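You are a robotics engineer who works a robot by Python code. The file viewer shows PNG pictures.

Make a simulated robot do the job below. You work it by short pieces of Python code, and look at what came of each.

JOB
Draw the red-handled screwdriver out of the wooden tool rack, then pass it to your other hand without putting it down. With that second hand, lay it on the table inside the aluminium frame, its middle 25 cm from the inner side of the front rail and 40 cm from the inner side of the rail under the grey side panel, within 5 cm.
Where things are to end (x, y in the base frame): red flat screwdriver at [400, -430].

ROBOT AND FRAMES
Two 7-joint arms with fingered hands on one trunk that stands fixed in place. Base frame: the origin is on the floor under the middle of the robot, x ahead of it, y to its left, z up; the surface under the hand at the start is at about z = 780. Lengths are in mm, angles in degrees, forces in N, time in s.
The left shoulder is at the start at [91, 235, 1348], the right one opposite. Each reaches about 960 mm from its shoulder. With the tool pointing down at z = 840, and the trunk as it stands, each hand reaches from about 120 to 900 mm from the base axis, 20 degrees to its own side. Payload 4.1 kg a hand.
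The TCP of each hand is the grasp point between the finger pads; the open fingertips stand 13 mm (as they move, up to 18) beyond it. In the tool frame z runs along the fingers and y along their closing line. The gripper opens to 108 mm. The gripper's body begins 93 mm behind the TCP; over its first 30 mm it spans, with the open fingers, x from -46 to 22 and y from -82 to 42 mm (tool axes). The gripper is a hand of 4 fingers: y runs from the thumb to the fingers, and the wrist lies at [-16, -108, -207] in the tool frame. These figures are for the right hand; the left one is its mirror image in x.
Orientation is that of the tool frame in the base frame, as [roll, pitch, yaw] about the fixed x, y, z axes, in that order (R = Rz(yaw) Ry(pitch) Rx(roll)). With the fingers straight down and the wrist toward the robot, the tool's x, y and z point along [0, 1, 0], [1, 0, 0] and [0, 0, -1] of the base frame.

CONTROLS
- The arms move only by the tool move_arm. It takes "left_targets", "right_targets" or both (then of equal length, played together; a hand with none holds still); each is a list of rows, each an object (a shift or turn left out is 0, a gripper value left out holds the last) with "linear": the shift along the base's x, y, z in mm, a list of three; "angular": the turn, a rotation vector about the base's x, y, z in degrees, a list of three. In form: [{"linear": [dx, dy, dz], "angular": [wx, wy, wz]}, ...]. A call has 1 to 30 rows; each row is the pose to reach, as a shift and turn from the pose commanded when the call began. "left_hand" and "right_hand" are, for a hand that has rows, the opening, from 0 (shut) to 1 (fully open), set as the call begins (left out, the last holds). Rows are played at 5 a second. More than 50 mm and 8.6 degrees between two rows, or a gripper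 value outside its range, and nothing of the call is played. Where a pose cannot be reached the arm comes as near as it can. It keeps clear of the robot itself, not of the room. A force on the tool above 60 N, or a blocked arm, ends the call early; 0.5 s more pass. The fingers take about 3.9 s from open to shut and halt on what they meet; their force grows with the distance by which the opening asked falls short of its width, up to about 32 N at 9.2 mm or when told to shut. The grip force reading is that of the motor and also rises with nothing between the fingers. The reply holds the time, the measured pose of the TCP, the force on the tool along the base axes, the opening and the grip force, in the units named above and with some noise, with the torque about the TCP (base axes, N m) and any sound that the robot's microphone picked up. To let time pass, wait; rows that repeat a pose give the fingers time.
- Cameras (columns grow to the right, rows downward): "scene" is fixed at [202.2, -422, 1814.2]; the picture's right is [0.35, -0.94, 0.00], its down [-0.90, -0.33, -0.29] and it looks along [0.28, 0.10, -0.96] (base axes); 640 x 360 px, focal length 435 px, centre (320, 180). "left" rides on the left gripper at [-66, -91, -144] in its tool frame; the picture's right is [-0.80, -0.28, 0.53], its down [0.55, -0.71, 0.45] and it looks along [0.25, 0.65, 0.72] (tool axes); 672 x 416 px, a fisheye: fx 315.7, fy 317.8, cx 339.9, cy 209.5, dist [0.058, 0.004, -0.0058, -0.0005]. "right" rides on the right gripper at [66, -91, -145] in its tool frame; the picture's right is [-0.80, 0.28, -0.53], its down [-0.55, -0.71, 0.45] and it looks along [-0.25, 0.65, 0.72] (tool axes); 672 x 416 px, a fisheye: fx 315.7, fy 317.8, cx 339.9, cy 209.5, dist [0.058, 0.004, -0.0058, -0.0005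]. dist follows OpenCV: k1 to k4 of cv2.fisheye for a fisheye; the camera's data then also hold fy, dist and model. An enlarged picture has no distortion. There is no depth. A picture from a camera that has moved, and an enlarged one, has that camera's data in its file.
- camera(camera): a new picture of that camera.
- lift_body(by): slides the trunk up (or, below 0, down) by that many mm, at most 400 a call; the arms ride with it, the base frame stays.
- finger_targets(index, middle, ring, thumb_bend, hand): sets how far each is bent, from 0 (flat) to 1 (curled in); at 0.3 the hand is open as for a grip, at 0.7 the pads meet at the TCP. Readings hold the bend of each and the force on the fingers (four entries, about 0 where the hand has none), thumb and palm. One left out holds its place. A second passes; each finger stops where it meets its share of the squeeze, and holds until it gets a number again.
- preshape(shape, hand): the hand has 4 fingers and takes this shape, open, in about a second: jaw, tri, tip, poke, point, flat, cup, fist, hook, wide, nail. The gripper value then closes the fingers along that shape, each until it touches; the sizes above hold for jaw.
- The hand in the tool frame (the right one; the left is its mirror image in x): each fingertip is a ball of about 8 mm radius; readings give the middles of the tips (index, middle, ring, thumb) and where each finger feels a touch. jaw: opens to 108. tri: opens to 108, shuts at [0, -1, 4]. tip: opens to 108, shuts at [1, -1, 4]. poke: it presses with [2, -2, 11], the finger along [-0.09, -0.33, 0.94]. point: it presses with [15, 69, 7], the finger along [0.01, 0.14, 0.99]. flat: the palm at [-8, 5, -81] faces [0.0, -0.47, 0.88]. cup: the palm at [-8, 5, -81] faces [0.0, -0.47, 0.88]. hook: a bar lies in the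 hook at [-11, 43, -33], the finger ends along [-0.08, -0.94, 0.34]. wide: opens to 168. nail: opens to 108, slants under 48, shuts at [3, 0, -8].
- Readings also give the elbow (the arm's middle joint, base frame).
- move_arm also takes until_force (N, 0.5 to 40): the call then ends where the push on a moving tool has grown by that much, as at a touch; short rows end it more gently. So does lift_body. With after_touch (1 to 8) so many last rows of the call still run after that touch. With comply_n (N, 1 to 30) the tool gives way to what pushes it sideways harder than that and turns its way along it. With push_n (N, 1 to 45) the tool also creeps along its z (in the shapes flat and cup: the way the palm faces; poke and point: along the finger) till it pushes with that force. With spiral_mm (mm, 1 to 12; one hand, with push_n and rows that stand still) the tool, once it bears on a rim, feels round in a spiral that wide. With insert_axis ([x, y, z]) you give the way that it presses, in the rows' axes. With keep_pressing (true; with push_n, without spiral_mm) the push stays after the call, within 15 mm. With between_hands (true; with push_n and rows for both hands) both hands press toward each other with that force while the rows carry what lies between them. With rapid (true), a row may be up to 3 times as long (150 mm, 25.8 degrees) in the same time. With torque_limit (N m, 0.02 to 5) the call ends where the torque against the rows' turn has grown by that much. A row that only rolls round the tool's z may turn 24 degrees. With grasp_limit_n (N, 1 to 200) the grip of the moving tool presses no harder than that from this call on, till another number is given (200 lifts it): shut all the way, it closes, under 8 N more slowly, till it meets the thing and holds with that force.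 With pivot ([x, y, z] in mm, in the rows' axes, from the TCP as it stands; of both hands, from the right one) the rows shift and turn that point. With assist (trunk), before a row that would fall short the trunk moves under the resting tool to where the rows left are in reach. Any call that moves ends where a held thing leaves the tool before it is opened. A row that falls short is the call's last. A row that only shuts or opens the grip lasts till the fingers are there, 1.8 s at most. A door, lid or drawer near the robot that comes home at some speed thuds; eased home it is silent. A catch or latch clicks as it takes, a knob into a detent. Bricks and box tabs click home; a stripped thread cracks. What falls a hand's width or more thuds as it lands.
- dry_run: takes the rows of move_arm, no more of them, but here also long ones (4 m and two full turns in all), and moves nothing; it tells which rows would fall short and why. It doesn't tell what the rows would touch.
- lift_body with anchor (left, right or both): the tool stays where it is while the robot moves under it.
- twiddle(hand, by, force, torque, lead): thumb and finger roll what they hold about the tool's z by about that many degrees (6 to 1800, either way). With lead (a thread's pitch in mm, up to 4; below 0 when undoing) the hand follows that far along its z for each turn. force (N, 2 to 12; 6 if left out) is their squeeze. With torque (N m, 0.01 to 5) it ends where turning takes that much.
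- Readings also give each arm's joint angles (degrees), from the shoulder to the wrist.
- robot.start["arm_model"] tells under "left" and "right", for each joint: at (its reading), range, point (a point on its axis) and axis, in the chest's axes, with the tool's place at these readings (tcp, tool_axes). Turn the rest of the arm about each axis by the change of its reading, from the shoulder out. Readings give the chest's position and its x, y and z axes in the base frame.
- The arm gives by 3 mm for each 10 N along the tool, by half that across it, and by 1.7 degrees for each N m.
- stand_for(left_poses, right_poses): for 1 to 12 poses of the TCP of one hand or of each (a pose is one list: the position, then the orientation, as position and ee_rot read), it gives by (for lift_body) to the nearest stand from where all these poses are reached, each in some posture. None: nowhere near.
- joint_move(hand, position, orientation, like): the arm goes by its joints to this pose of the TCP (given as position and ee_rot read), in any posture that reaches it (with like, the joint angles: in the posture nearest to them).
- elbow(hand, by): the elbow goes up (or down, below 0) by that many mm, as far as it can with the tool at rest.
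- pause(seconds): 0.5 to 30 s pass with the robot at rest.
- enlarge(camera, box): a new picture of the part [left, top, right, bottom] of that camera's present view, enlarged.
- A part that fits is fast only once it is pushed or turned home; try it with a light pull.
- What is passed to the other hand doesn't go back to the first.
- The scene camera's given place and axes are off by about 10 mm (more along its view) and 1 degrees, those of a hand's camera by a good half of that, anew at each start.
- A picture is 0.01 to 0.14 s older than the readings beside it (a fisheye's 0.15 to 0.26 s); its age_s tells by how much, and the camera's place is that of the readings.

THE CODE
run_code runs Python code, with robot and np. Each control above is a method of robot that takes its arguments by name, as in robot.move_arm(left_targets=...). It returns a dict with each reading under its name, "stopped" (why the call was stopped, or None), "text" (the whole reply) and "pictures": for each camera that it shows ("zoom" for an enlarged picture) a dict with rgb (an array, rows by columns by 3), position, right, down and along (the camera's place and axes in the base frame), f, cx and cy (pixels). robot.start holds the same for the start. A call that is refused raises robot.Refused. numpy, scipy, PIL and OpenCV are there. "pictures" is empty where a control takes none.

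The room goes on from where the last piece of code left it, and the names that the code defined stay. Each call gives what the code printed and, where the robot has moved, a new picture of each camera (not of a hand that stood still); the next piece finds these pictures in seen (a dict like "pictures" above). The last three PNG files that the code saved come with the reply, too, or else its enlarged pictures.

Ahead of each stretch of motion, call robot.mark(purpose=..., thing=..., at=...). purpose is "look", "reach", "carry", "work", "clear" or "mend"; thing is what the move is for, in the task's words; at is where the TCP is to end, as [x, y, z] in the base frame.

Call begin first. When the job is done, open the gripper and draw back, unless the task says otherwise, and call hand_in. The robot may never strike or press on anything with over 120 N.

Request:
begin()

```text
The code runs in /workdir/runs/start0.
time: 0.0
left_position: [485.0, -46.9, 1063.1]
left_ee_rot: [-180.0, 0.0, 90.1]
left_wrist_force: [-0.9, -0.3, 1.0]
left_torque: [0.0, -0.01, -0.02]
left_finger_gap: 107.7
left_grip_force: 0.0
left_shape: jaw
left_bend: [0.3, 0.3, 0.3, 0.3]
left_finger forces: [0.0, 0.0, 0.0, 0.1, 0.1, 0.0]
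left_fingertips: [[-9.1, 60.0, 3.9], [10.3, 61.2, 3.1], [27.7, 62.5, 0.1], [6.7, -61.1, 2.3]]
left_joint angles: [71.4, 27.1, -82.4, 131.7, 36.8, -106.5, 113.0]
left_elbow: [454.2, 303.8, 1244.1]
right_position: [327.7, -457.8, 1059.5]
right_ee_rot: [-179.9, 0.0, 89.9]
right_wrist_force: [-0.1, 0.4, -0.7]
right_torque: [-0.01, 0.01, -0.02]
right_finger_gap: 107.9
right_grip_force: 0.1
right_shape: jaw
right_bend: [0.3, 0.3, 0.3, 0.3]
right_finger forces: [0.1, 0.0, 0.1, 0.0, 0.0, 0.0]
right_fingertips: [[10.1, 61.1, 4.7], [-9.5, 61.5, 3.9], [-27.7, 62.6, 0.7], [-7.1, -61.4, 1.3]]
right_joint angles: [8.2, 129.7, -71.0, 137.2, -46.5, -19.2, 149.5]
right_elbow: [65.1, -553.4, 1557.3]
trunk travel left (down, up): [-840.0, 100.0]
chest position: [3.5, -2.9, 1333.3]
chest axes: [[1.0, 0.0002, -0.0027], [-0.0002, 1.0, 0.0018], [0.0027, -0.0018, 1.0]]
at 0 s; pictures: scene, right, left
```

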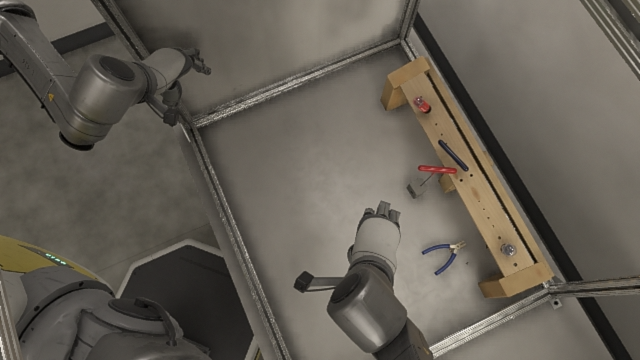

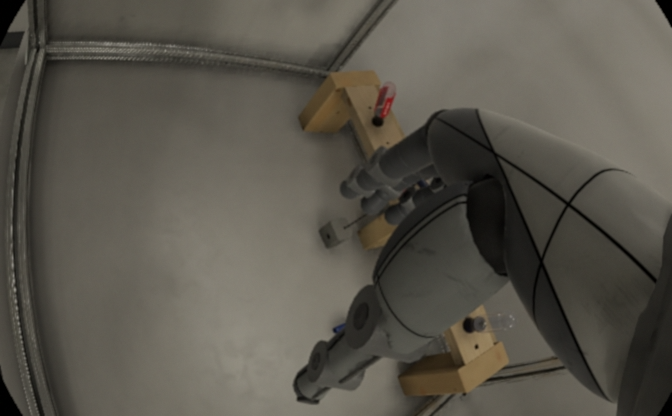

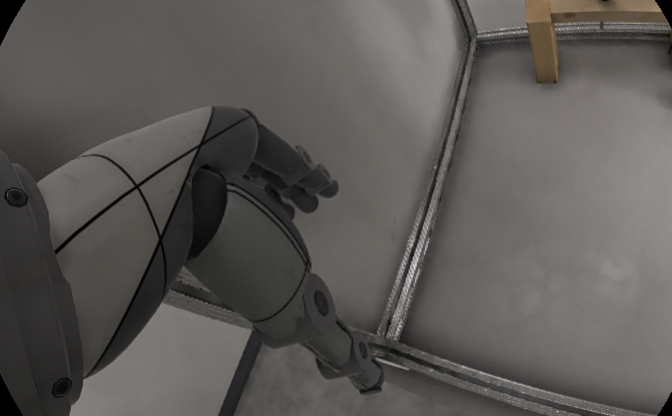

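```python
from PIL import Image
S=robot.start
print(S.keys())
for k,p in S['pictures'].items():
    print(k,{a:(b if a!='rgb' else b.shape) for a,b in p.items()})
print(S['arm_model'])
r=robot.enlarge(camera='scene',box=[360,40,520,200])
z1=r['pictures']['zoom']; print({a:(b if a!='rgb' else b.shape) for a,b in z1.items()})
Image.fromarray(z1['rgb']).save('z1.png')
p=robot.camera(camera='scene')['pictures']['scene']
Image.fromarray(p['rgb']).resize((1920,1080),Image.LANCZOS).save('s.png')
r=robot.enlarge(camera='right',box=[290,50,450,210])
z2=r['pictures']['zoom']; print({a:(b if a!='rgb' else b.shape) for a,b in z2.items()})
Image.fromarray(z2['rgb']).save('z2.png')
```

```text
dict_keys(['stopped', 'text', 'time', 'left_position', 'left_ee_rot', 'left_wrist_force', 'left_torque', 'left_finger_gap', 'left_grip_force', 'left_shape', 'left_bend', 'left_finger forces', 'left_fingertips', 'left_joint angles', 'left_elbow', 'right_position', 'right_ee_rot', 'right_wrist_force', 'right_torque', 'right_finger_gap', 'right_grip_force', 'right_shape', 'right_bend', 'right_finger forces', 'right_fingertips', 'right_joint angles', 'right_elbow', 'trunk travel left (down, up)', 'chest position', 'chest axes', 'pictures', 'arm_model'])
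scene {'position': array([ 202.2, -422. , 1814.2]), 'right': array([ 0.3481, -0.9374,  0.    ]), 'down': array([-0.8958, -0.3327, -0.2947]), 'along': array([ 0.2763,  0.1026, -0.9556]), 'f': 434.8, 'cx': 320.0, 'cy': 180.0, 'age_s': 0.018, 'rgb': (360, 640, 3)}
right {'position': array([ 233.6, -393.3, 1204.7]), 'right': array([ 0.2837, -0.7989,  0.5302]), 'down': array([-0.7064, -0.5481, -0.4478]), 'along': array([ 0.6484, -0.2475, -0.72  ]), 'f': 315.7, 'cx': 339.9, 'cy': 209.5, 'fy': 317.8, 'dist': array([ 0.058 ,  0.004 , -0.0058, -0.0005]), 'model': 'fisheye', 'age_s': 0.19, 'rgb': (416, 672, 3)}
left {'position': array([ 396.1, -112.2, 1207. ]), 'right': array([-0.2834, -0.7971, -0.5333]), 'down': array([-0.7058,  0.5498, -0.4466]), 'along': array([ 0.6493,  0.2498, -0.7184]), 'f': 315.7, 'cx': 339.9, 'cy': 209.5, 'fy': 317.8, 'dist': array([ 0.058 ,  0.004 , -0.0058, -0.0005]), 'model': 'fisheye', 'age_s': 0.182, 'rgb': (416, 672, 3)}
{'left': {'at': [71.42, 27.09, -82.38, 131.71, 36.82, -106.47, 112.96], 'range': [[-66.0, 170.0], [-23.0, 147.0], [-147.0, 147.0], [2.0, 144.0], [-164.0, 164.0], [-115.0, 115.0], [-172.0, 172.0]], 'point': [[66.4, 168.1, 0.2], [86.9, 237.4, 14.3], [194.3, 266.8, -14.1], [451.2, 305.5, -87.2], [427.9, 198.2, -97.4], [370.4, -25.4, -60.7], [403.7, -25.5, -104.5]], 'axis': [[0.0008, -0.9559, -0.2938], [0.3162, -0.2784, 0.9069], [-0.9344, -0.2566, 0.247], [-0.2917, 0.1533, -0.9442], [0.4691, 0.8832, -0.0015], [-0.7331, 0.3884, -0.5583], [-0.6053, 0.0019, 0.796]], 'slides': [False, False, False, False, False, False, False], 'tcp': [479.5, -42.1, -267.1], 'tool_axes': [[-0.0003, 1.0, -0.0026], [1.0, 0.0003, 0.0043], [0.0043, -0.0026, -1.0]]}, 'right': {'at': [8.18, 129.7, -71.04, 137.19, -46.46, -19.21, 149.51], 'range': [[-66.0, 170.0], [-23.0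, 147.0], [-147.0, 147.0], [2.0, 144.0], [-164.0, 164.0], [-115.0, 115.0], [-172.0, 172.0]], 'point': [[66.4, -163.2, 0.8], [69.5, -236.7, 1.1], [63.0, -325.1, 74.2], [62.1, -549.9, 223.5], [107.7, -562.7, 124.0], [211.7, -469.6, -63.6], [244.9, -469.8, -107.3]], 'axis': [[-0.0008, -0.9548, 0.2973], [-0.9894, -0.0423, -0.1386], [-0.0562, -0.7694, 0.6363], [0.8923, 0.2471, 0.3777], [0.3456, 0.1641, -0.9239], [0.4043, 0.8625, 0.3044], [0.605, -0.0025, -0.7962]], 'slides': [False, False, False, False, False, False, False], 'tcp': [320.7, -454.1, -270.1], 'tool_axes': [[0.0003, 1.0, -0.0029], [1.0, -0.0003, 0.004], [0.004, -0.0029, -1.0]]}}
{'position': array([ 202.2, -422. , 1814.2]), 'right': array([ 0.3481, -0.9374,  0.    ]), 'down': array([-0.8958, -0.3327, -0.2947]), 'along': array([ 0.2763,  0.1026, -0.9556]), 'f': 978.3, 'cx': 50.0, 'cy': 315.0, 'age_s': 0.018, 'rgb': (360, 640, 3)}
{'position': array([ 233.6, -393.3, 1204.7]), 'right': array([ 0.2837, -0.7989,  0.5302]), 'down': array([-0.7064, -0.5481, -0.4478]), 'along': array([ 0.6484, -0.2475, -0.72  ]), 'f': 1195.7, 'cx': 205.5, 'cy': 669.7, 'age_s': 0.19, 'rgb': (672, 672, 3)}
at 0 s; pictures: z1.png, s.png, z2.png
```

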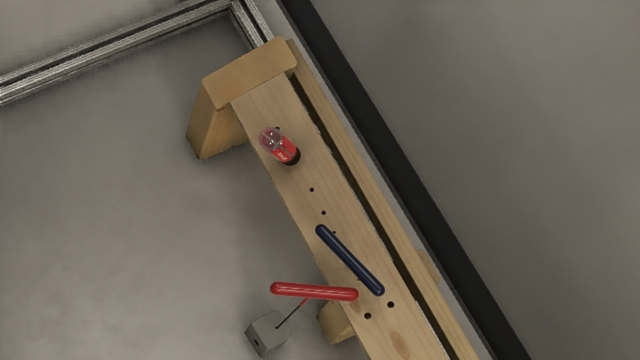

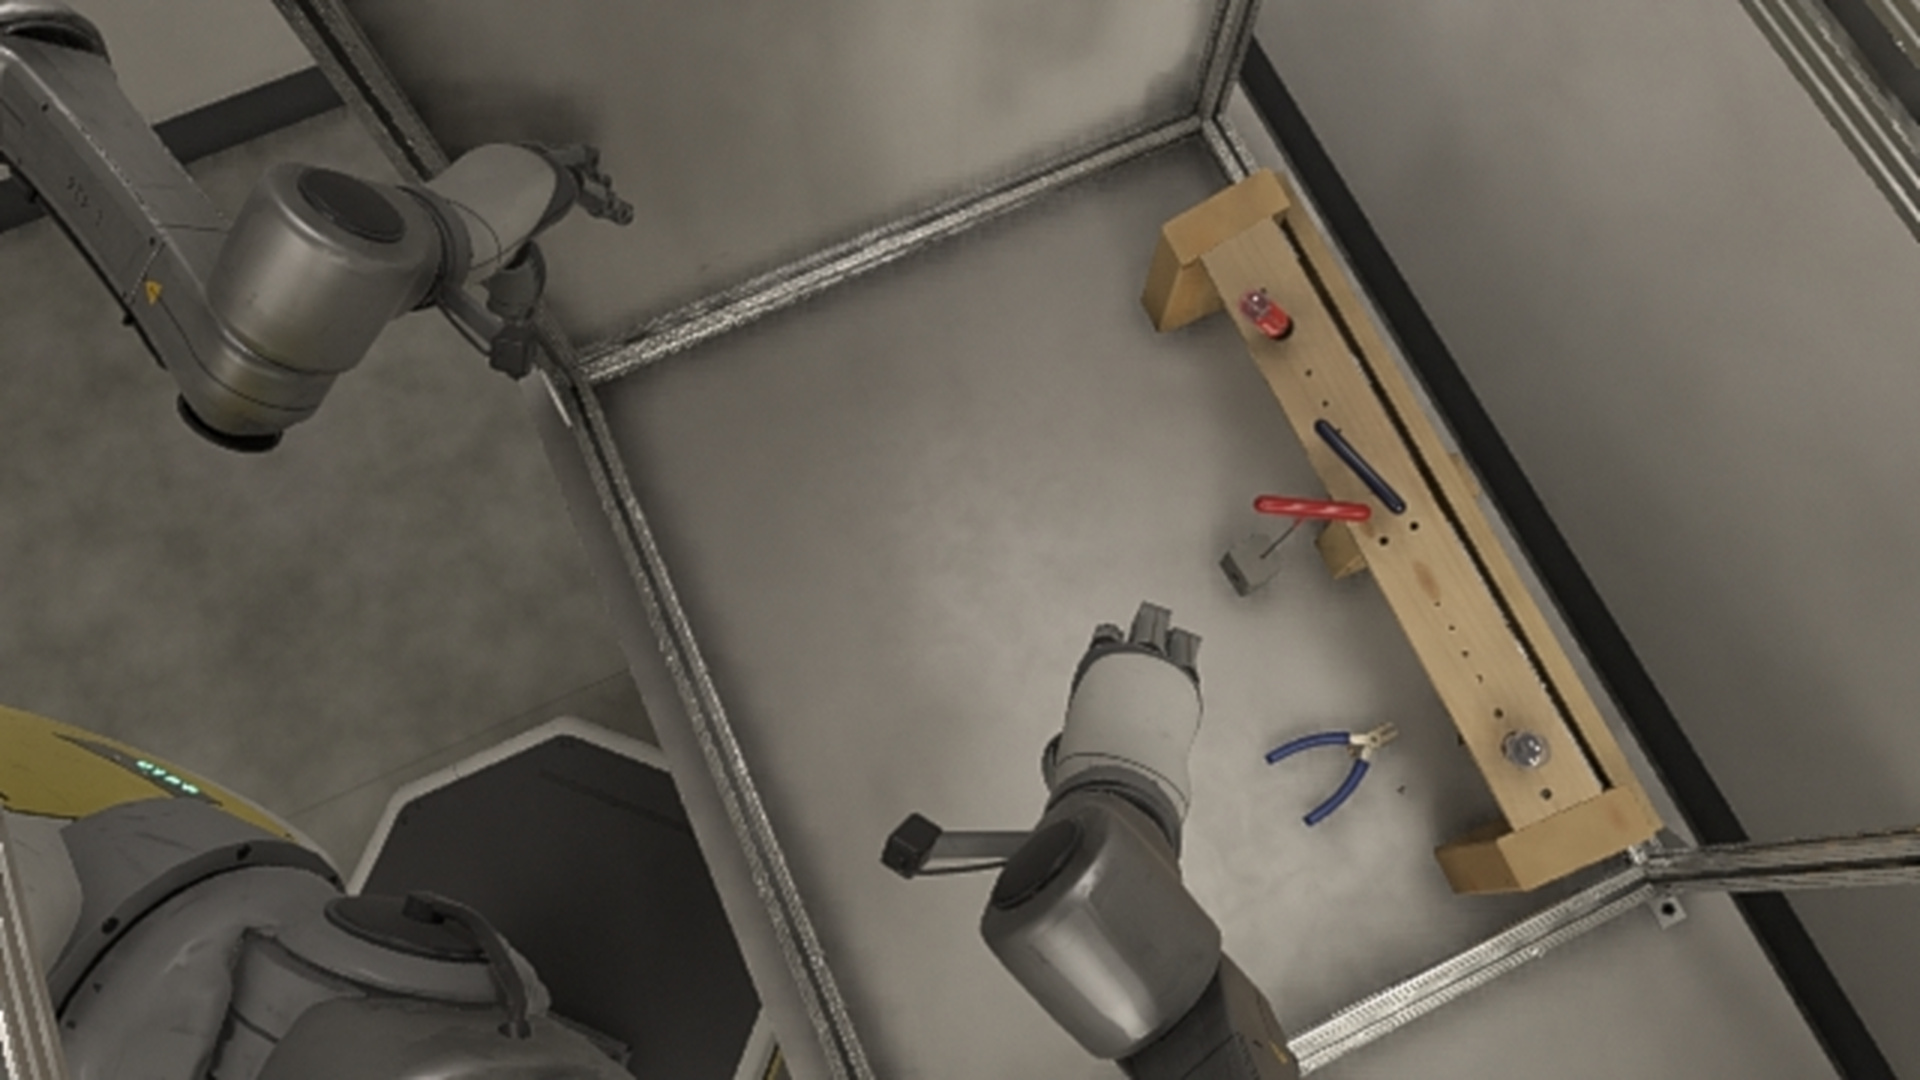

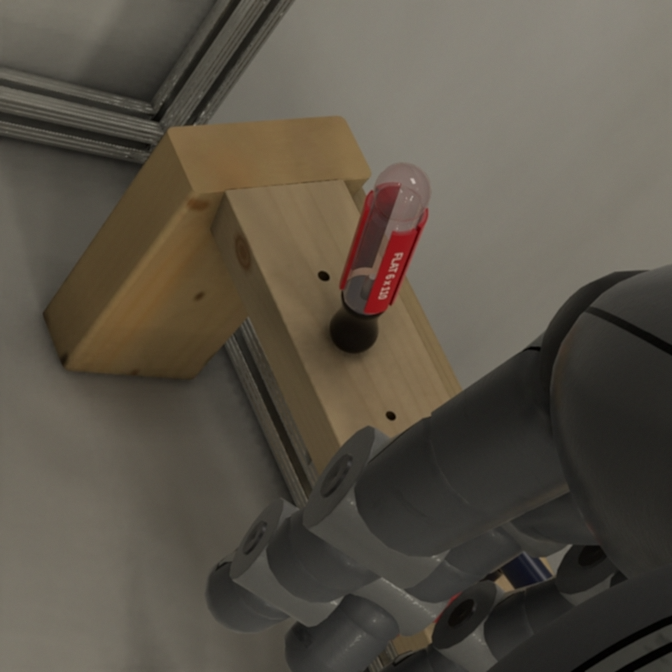

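```python
import cv2
from scipy.spatial.transform import Rotation as Rot
np.set_printoptions(precision=1,suppress=True,linewidth=150)
def ray(p,u,v):
    if p.get('model')=='fisheye':
        K=np.array([[p['f'],0,p['cx']],[0,p['fy'],p['cy']],[0,0,1.]])
        x=(u-p['cx'])/p['f'];y=(v-p['cy'])/p['fy'];td=np.hypot(x,y);t=td;k=p['dist']
        for _ in range(30): t=td/(1+k[0]*t**2+k[1]*t**4+k[2]*t**6+k[3]*t**8)
        d=np.cos(t)*p['along']+np.sin(t)*(x*p['right']+y*p['down'])/max(td,1e-9)
    else:
        d=p['along']+p['right']*(u-p['cx'])/p['f']+p['down']*(v-p['cy'])/p.get('fy',p['f'])
    return np.array(p['position'],float),d/np.linalg.norm(d)
def proj(p,X):
    d=np.array(X,float)-p['position'];x,y,z=d@p['right'],d@p['down'],d@p['along']
    if p.get('model')=='fisheye':
        r=np.hypot(x,y);t=np.arctan2(r,z);k=p['dist'];td=t*(1+k[0]*t**2+k[1]*t**4+k[2]*t**6+k[3]*t**8)
        return np.array([p['cx']+p['f']*td*x/r,p['cy']+p['fy']*td*y/r])
    return np.array([p['cx']+p['f']*x/z,p['cy']+p['f']*y/z])
def onz(p,u,v,z):
    o,d=ray(p,u,v);return o+d*(z-o[2])/d[2]
def tri(*obs):
    A=np.zeros((3,3));b=np.zeros(3);R=[ray(*o) for o in obs]
    for o,d in R:
        M=np.eye(3)-np.outer(d,d);A+=M;b+=M@o
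    X=np.linalg.solve(A,b)
    return X,[round(float(np.linalg.norm(np.cross(X-o,d))),1) for o,d in R]
def zoom(cam,box,name=None,scale=1):
    z=robot.enlarge(camera=cam,box=box)['pictures']['zoom']
    if name:
        im=Image.fromarray(z['rgb'])
        if scale!=1: im=im.resize((int(im.width*scale),int(im.height*scale)),Image.LANCZOS)
        im.save(name)
    return z
sc=S['pictures']['scene'];rc=S['pictures']['right'];lc=S['pictures']['left']
print('top',tri((z1,269,138),(z2,403,187)))
print('base',tri((z1,291,156),(z2,354,331)))
print('rack corner',tri((z1,202,80),(z2,168,128)))
print('rack foot',tri((z1,199,159),(z2,66,369)))
print('hole',tri((z1,312,189),(z2,391,415)))
for n,(u,v) in dict(frontleft=(595,385),backleft=(1200,135),backright=(1630,865),front2=(872,1075),right2=(1290,1045),block=(1250,570),pl=(1360,745),pl1=(1270,760),pl2=(1308,822)).items():
    print(n,onz(sc,u/3,v/3,780),onz(sc,u/3,v/3,800))
z3=zoom('scene',[370,75,477,135],'z3.png',2)
Image.fromarray(lc['rgb']).resize((1344,832),Image.LANCZOS).save('l.png')
Image.fromarray(rc['rgb']).resize((1344,832),Image.LANCZOS).save('r.png')
```

```text
top (array([ 664.8, -463.5, 1006. ]), [0.6, 0.6])
base (array([ 698.2, -494.3,  927.4]), [0.3, 0.3])
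rack corner (array([ 758. , -381.8,  912.9]), [2.6, 2.6])
rack foot (array([ 742.2, -405.6,  775.3]), [1.7, 1.7])
hole (array([ 673.4, -525.4,  921.9]), [0.8, 0.8])
frontleft [522.8  32.4 780. ] [516.6  23.6 800. ]
backleft [ 942.4 -382.   780. ] [ 928.1 -382.8  800. ]
backright [ 435.3 -886.1  780. ] [ 430.8 -877.1  800. ]
front2 [  92.1 -393.8  780. ] [  94.2 -394.3  800. ]
right2 [ 219.2 -676.6  780. ] [ 218.8 -671.7  800. ]
block [ 560.1 -543.9  780. ] [ 553.2 -541.6  800. ]
pl [ 452.3 -666.8  780. ] [ 447.4 -662.1  800. ]
pl1 [ 416.1 -603.4  780. ] [ 412.  -599.9  800. ]
pl2 [ 380.3 -644.6  780. ] [ 376.8 -640.3  800. ]
at 0 s; pictures: z3.png, l.png, r.png
```

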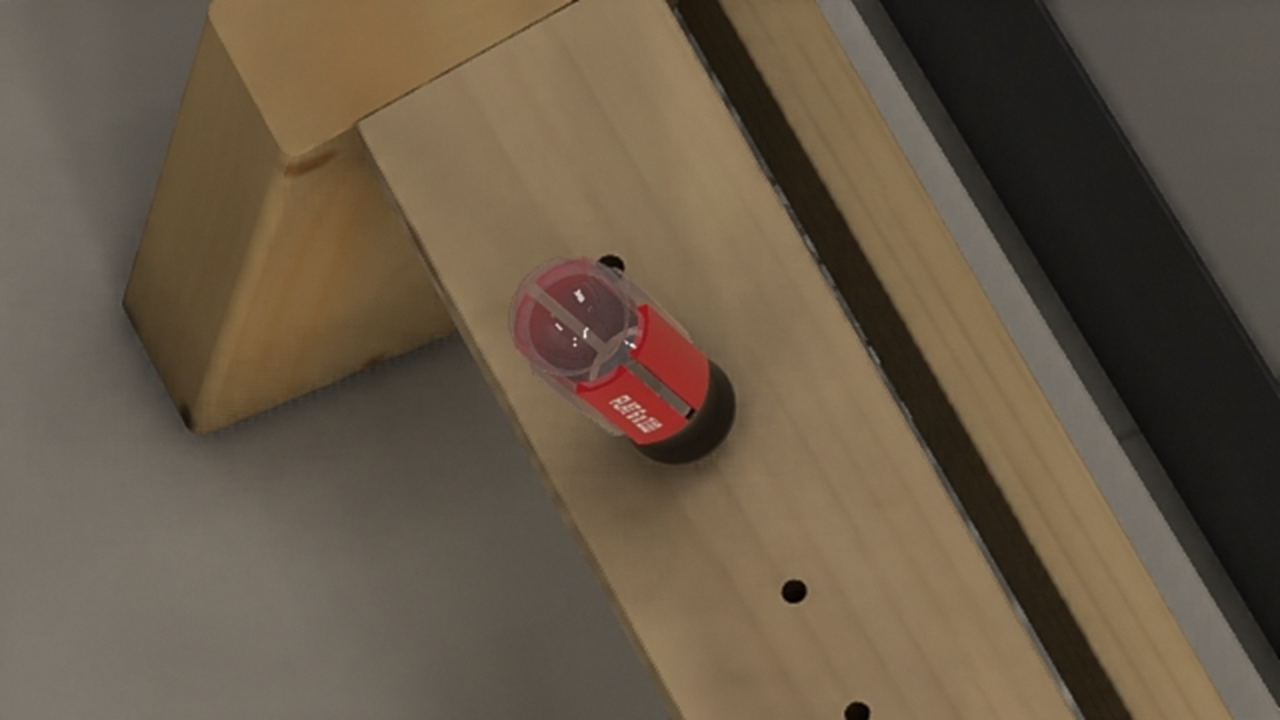

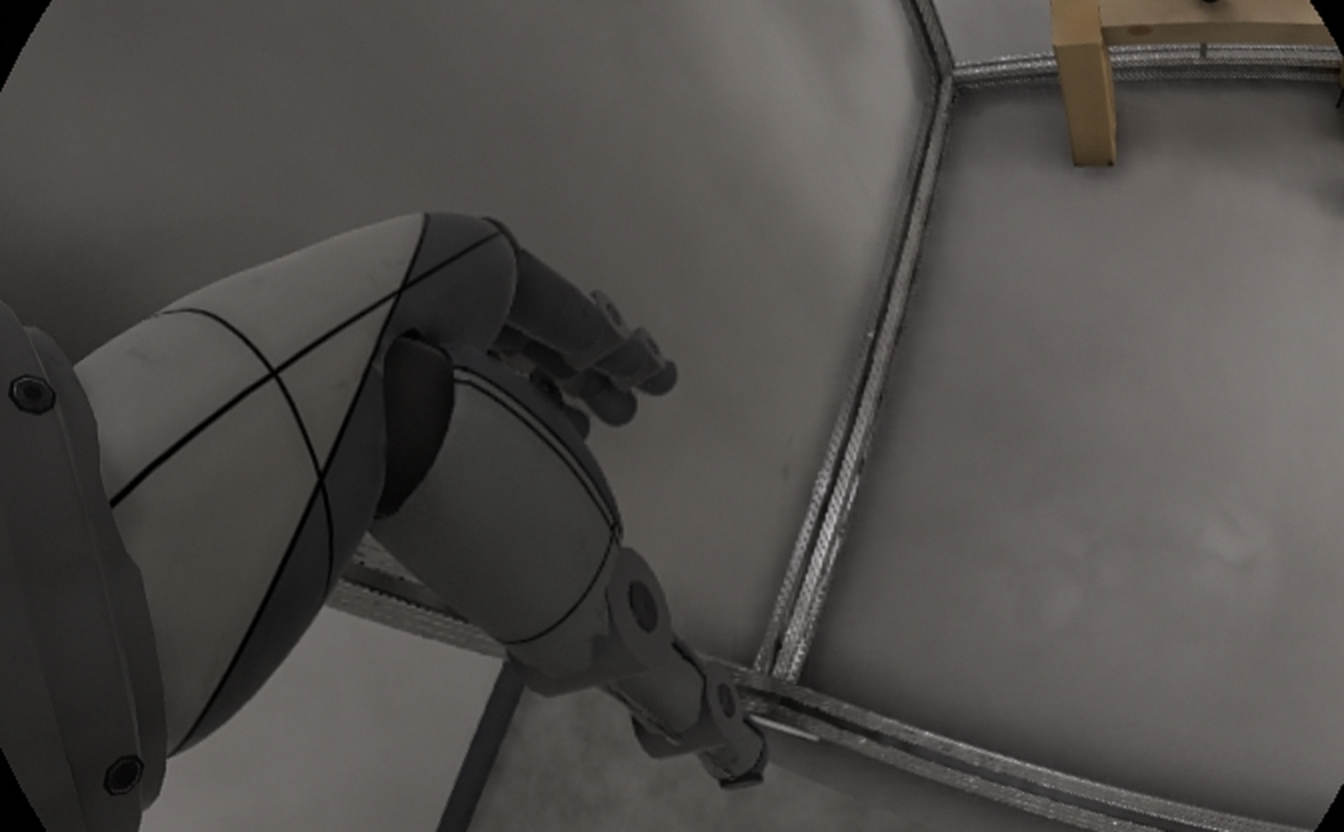

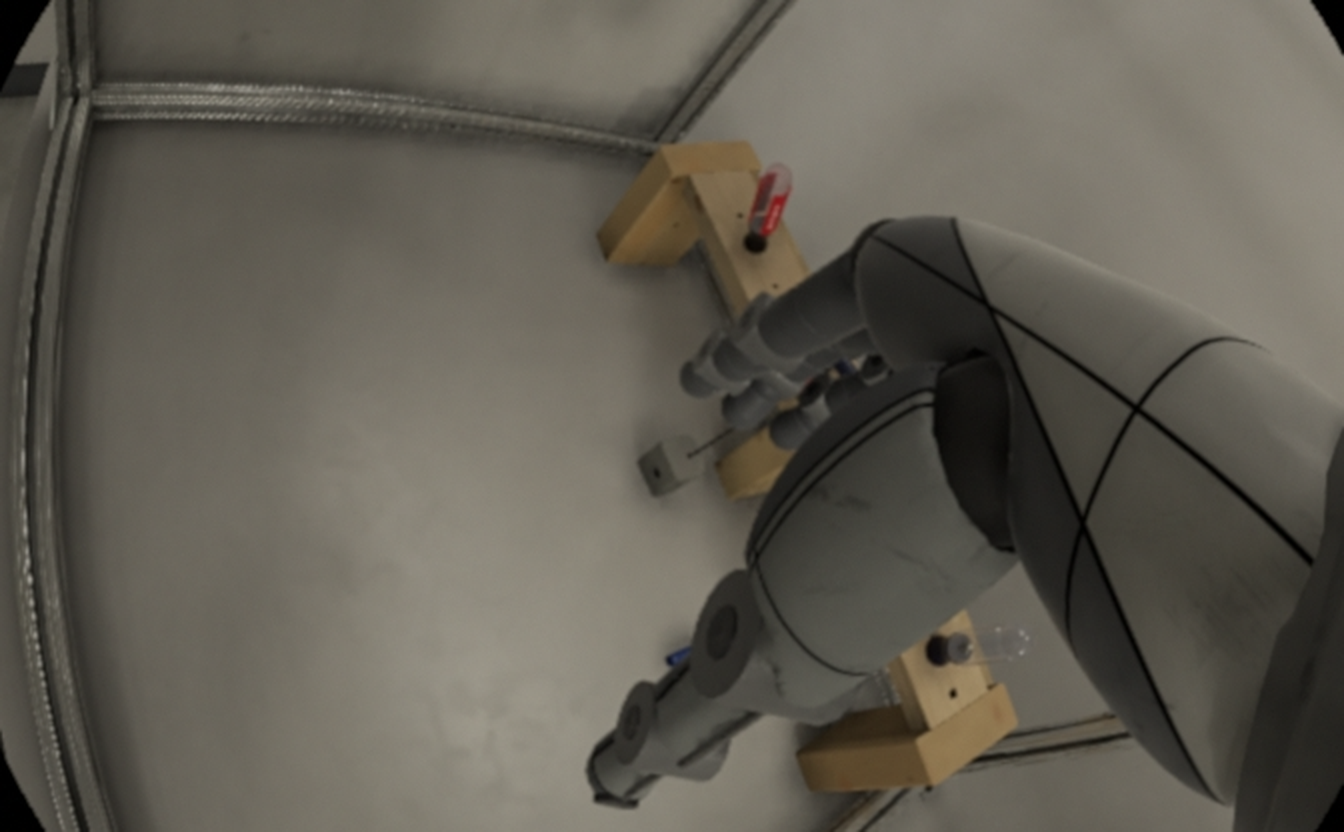

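```python
AM=S['arm_model']
def fk(side,q,chest=None,axes=None):
    m=AM[side]
    chest=np.array(S['chest position'] if chest is None else chest,float)
    C=np.array(S['chest axes'] if axes is None else axes,float).T
    R=np.eye(3);t=np.zeros(3);pts=[];axs=[]
    for i in range(7):
        p=np.array(m['point'][i]);a=np.array(m['axis'][i]);a=a/np.linalg.norm(a)
        pts.append(C@(R@p+t)+chest);axs.append(C@R@a)
        Ri=Rot.from_rotvec(a*np.radians(q[i]-m['at'][i])).as_matrix()
        t=R@(p-Ri@p)+t;R=R@Ri
    T=Rot.from_matrix(np.array(m['tool_axes']).T).as_matrix()
    return C@(R@np.array(m['tcp'])+t)+chest, Rot.from_matrix(C@R@T).as_matrix(), np.array(pts), np.array(axs)
for s in('left','right'):
    p,R,pts,axs=fk(s,S[s+'_joint angles']);print(s,p,S[s+'_position']);print(np.round(R,3).tolist());print(pts)
O=np.array([507,30,0.]);U=np.array([1,-1,0])/2**.5;V=np.array([-1,-1,0])/2**.5
def uv(X): X=np.array(X,float);return np.array([(X-O)@U,(X-O)@V,X[2]])
r=robot.dry_run(right_targets=[dict(linear=[300,20,30],angular=[-20,-20,0])])
print(r)
za=zoom('left',[500,0,660,100],'za.png')
zb=zoom('right',[300,130,460,290],'zb.png')
zc=zoom('scene',[390,130,510,205],'zc.png',2)
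for z in (za,zb,zc): print(z['rgb'].shape)
```

```text
left [ 482.4  -44.2 1064.6] [485.0, -46.9, 1063.1]
[[-0.002, 1.0, 0.002], [1.0, 0.002, -0.001], [-0.001, 0.002, -1.0]]
[[  69.9  165.2 1333.6]
 [  90.4  234.5 1347.8]
 [ 197.7  264.  1319.1]
 [ 454.4  303.  1245.3]
 [ 431.1  195.7 1234.9]
 [ 373.8  -28.  1271.3]
 [ 407.   -28.  1227.5]]
right [ 323.8 -456.2 1061.7] [327.7, -457.8, 1059.5]
[[-0.001, 1.0, 0.002], [1.0, 0.001, -0.001], [-0.001, 0.002, -1.0]]
[[  69.9 -166.1 1333.6]
 [  73.1 -239.6 1333.8]
 [  66.8 -328.1 1406.7]
 [  66.3 -553.2 1555.6]
 [ 111.7 -565.8 1456. ]
 [ 215.3 -472.2 1268.4]
 [ 248.4 -472.3 1224.6]]
{'stopped': None, 'text': 'every row is in reach\nright fingertips at the last pose, as now bent (base frame): [[684.0, -426.0, 1104.0], [684.0, -444.0, 1111.0], [682.0, -460.0, 1121.0], [568.0, -448.0, 1071.0]]', 'every row is in reach': '', 'right fingertips at the last pose, as now bent (base frame)': [[684.0, -426.0, 1104.0], [684.0, -444.0, 1111.0], [682.0, -460.0, 1121.0], [568.0, -448.0, 1071.0]], 'pictures': {}}
(672, 672, 3)
(672, 672, 3)
(360, 640, 3)
at 0 s; pictures: scene, za.png, zb.png, zc.png
```

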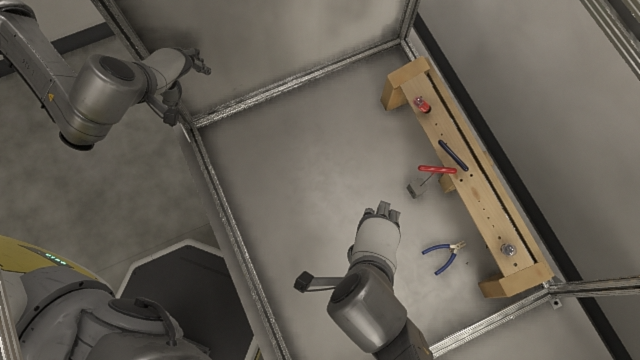

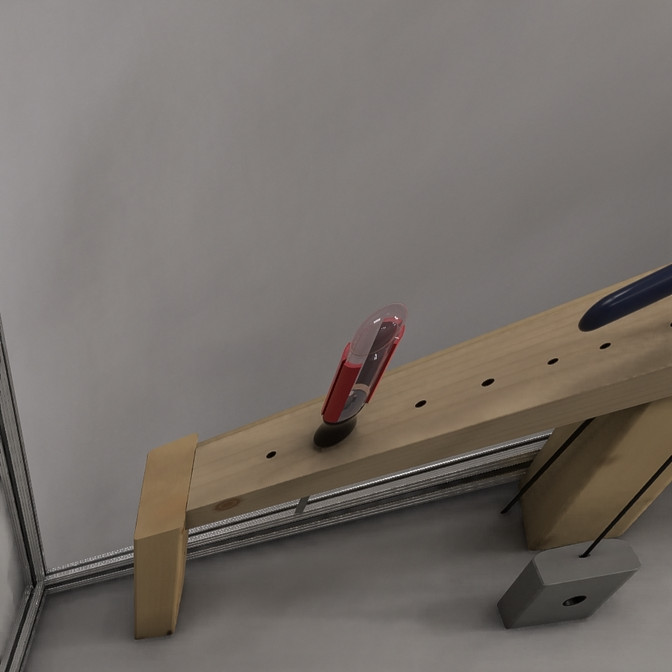

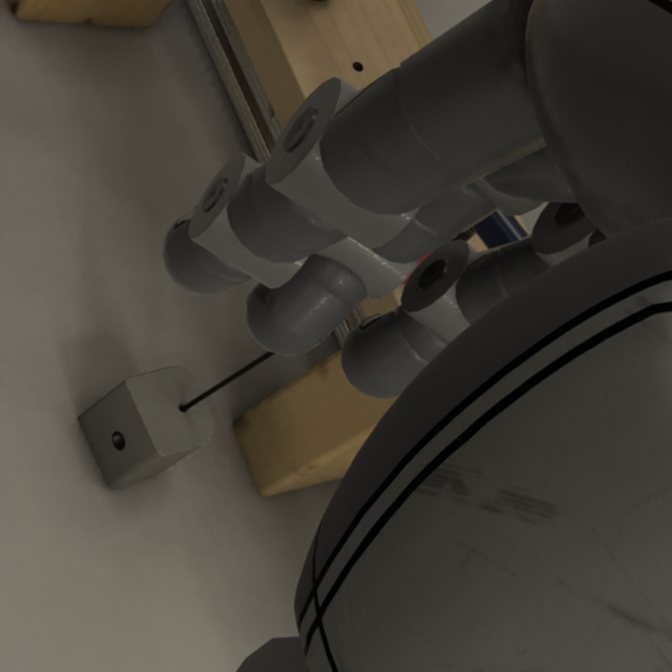

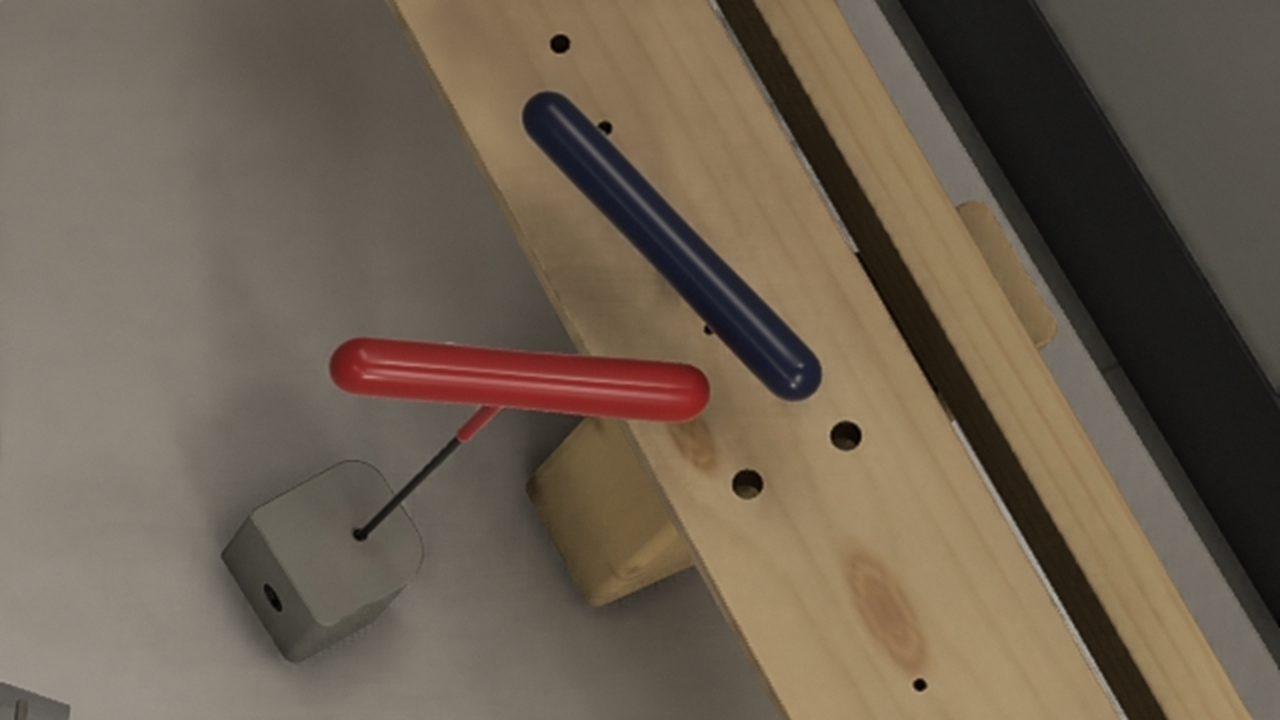

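```python
obs={
'ball':[(z1,291,156),(z2,354,330),(za,334,432)],
'dome':[(z3,574/2,318/2),(z2,403,189),(za,381,331)],
'hole0':[(z3,611/2,266/2),(z2,323.5,275.5),(za,271,454.5)],
'hole2':[(z3,794/2,591/2),(z2,391,415.5),(za,420.5,403.5)],
'hole3':[(z3,857/2,713/2),(za,488,382.5)],
'hole4':[(zc,604/2,128/2),(za,553,361)],
'blockhole':[(zc,360/2,535/2),(zb,183,408.5),(za,584,555.5)],
'blockside':[(zc,273/2,598/2),(zb,118,440),(za,574,601)],
'foot1':[(z3,123/2,302/2),(z2,43,314),(za,135,639)],
'foot2':[(z3,195/2,433/2),(z2,66,370),(za,172,634)],
'boardcorner':[(z3,358/2,123/2),(z2,226,191),(za,188,511)],
'blockfoot1':[(zc,222/2,555/2),(zb,79,418),(za,497,603)],
'blockfoot2':[(zc,292/2,661/2),(zb,111,489),(za,507,628)],
'blue1':[(zc,549/2,118/2),(za,596,315)],
}
for k,o in obs.items():
    X,e=tri(*o);print(k,X,uv(X),e)
zd=zoom('left',[600,0,672,110],'zd.png')
ze=zoom('left',[270,130,430,410],'ze.png')
zf=zoom('right',[0,0,120,120],'zf.png')
```

```text
ball [ 692.1 -493.8  933. ] [501.3 239.5 933. ] [2.6, 2.1, 2.3]
dome [ 661.8 -464.7 1006.8] [ 459.2  240.3 1006.8] [2.4, 1.8, 2.6]
hole0 [ 717.8 -472.8  930. ] [504.5 206.5 930. ] [3.0, 2.8, 2.7]
hole2 [ 666.  -524.5  929.2] [504.6 279.6 929.2] [2.8, 2.6, 2.1]
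hole3 [ 646.1 -541.5  931.6] [502.5 305.8 931.6] [2.0, 2.0]
hole4 [ 629.6 -556.4  931.8] [501.4 328.  931.8] [1.8, 1.8]
blockhole [ 552.2 -545.3  828.2] [438.8 374.8 828.2] [4.5, 5.7, 3.2]
blockside [ 535.2 -531.4  809.5] [416.9 377.  809.5] [5.0, 6.2, 3.3]
foot1 [ 750.8 -382.5  793.7] [464.1 119.3 793.7] [4.6, 5.7, 3.5]
foot2 [ 727.2 -407.4  792.2] [465.  153.6 792.2] [4.5, 5.0, 3.4]
boardcorner [ 733.9 -418.5  922.1] [477.6 156.7 922.1] [3.8, 3.2, 3.6]
blockfoot1 [ 551.1 -518.1  799.3] [418.7 356.4 799.3] [1.5, 14.1, 15.2]
blockfoot2 [ 548.9 -550.1  757.5] [439.8 380.6 757.5] [6.4, 6.4, 11.3]
blue1 [ 614.3 -539.9  961. ] [478.9 327.1 961. ] [1.1, 1.1]
at 0 s; pictures: zd.png, ze.png, zf.png
```

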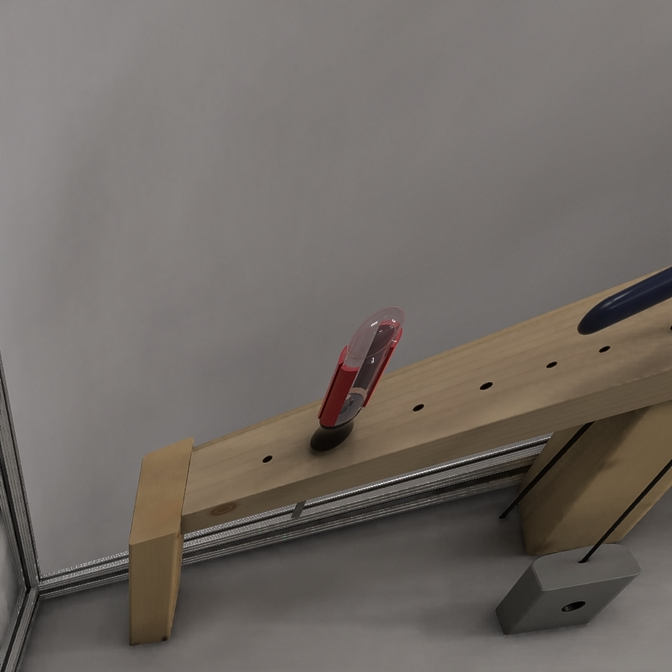

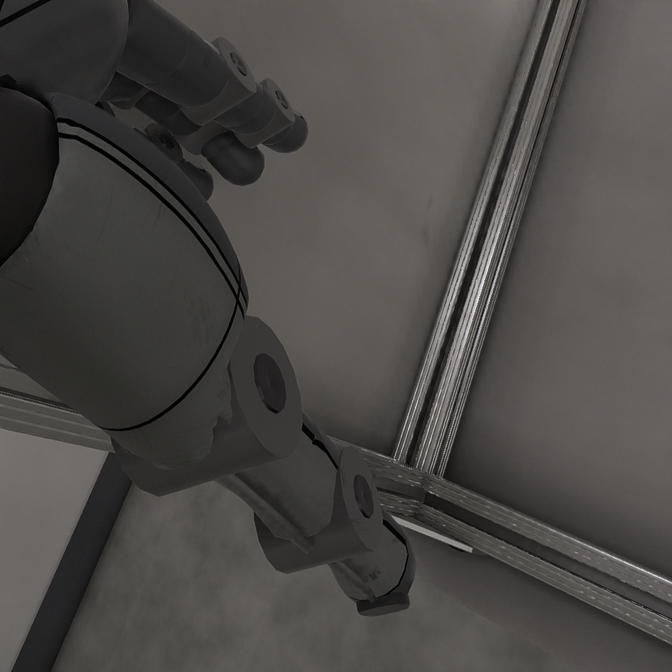

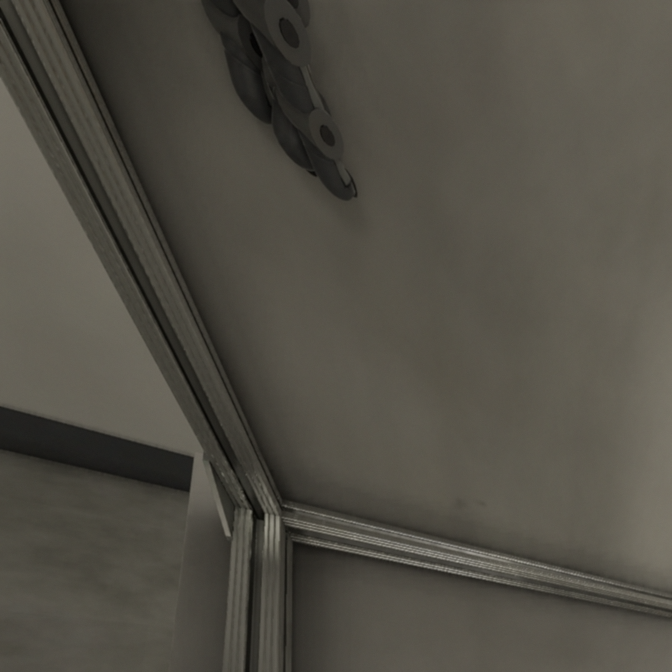

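```python
def Rof(e): return Rot.from_euler('xyz',e,degrees=True).as_matrix()
def tips(st,side): return np.array(st[side+'_position'])+np.array(st[side+'_fingertips'])@Rof(st[side+'_ee_rot']).T
def overlay(z,pts,name,scale=2,rad=8):
    im=cv2.resize(np.clip(z['rgb'].astype(float)*1.6,0,255).astype(np.uint8),None,fx=scale,fy=scale,interpolation=cv2.INTER_CUBIC)
    for X in pts:
        c=proj(z,X)*scale;d=(np.array(X)-z['position'])@z['along']
        cv2.circle(im,(int(c[0]),int(c[1])),max(1,int(rad*z['f']/d*scale)),(0,255,0),1);cv2.circle(im,(int(c[0]),int(c[1])),1,(0,255,0),1)
    Image.fromarray(im).save(name)
zg=zoom('scene',[130,45,250,135]);overlay(zg,tips(S,'left'),'zg.png')
overlay(ze,tips(S,'left'),'ze.png',1.5)
zh=zoom('right',[260,150,440,410]);overlay(zh,tips(S,'right'),'zh.png',1.5)
for z,s in((zg,'left'),(ze,'left'),(zh,'right'),(zf,'left')): print([proj(z,X).round(1).tolist() for X in tips(S,s)])
```

```text
[[384.0, 119.5], [348.7, 104.6], [315.9, 88.3], [245.1, 320.5]]
[[283.8, 151.4], [234.7, 181.0], [187.9, 203.1], [371.3, 587.6]]
[[333.7, 99.6], [385.0, 132.8], [436.2, 157.5], [251.1, 550.7]]
[[366.3, 230.8], [332.1, 198.8], [299.0, 162.4], [-13.2, 95.5]]
at 0 s; pictures: zg.png, ze.png, zh.png
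```

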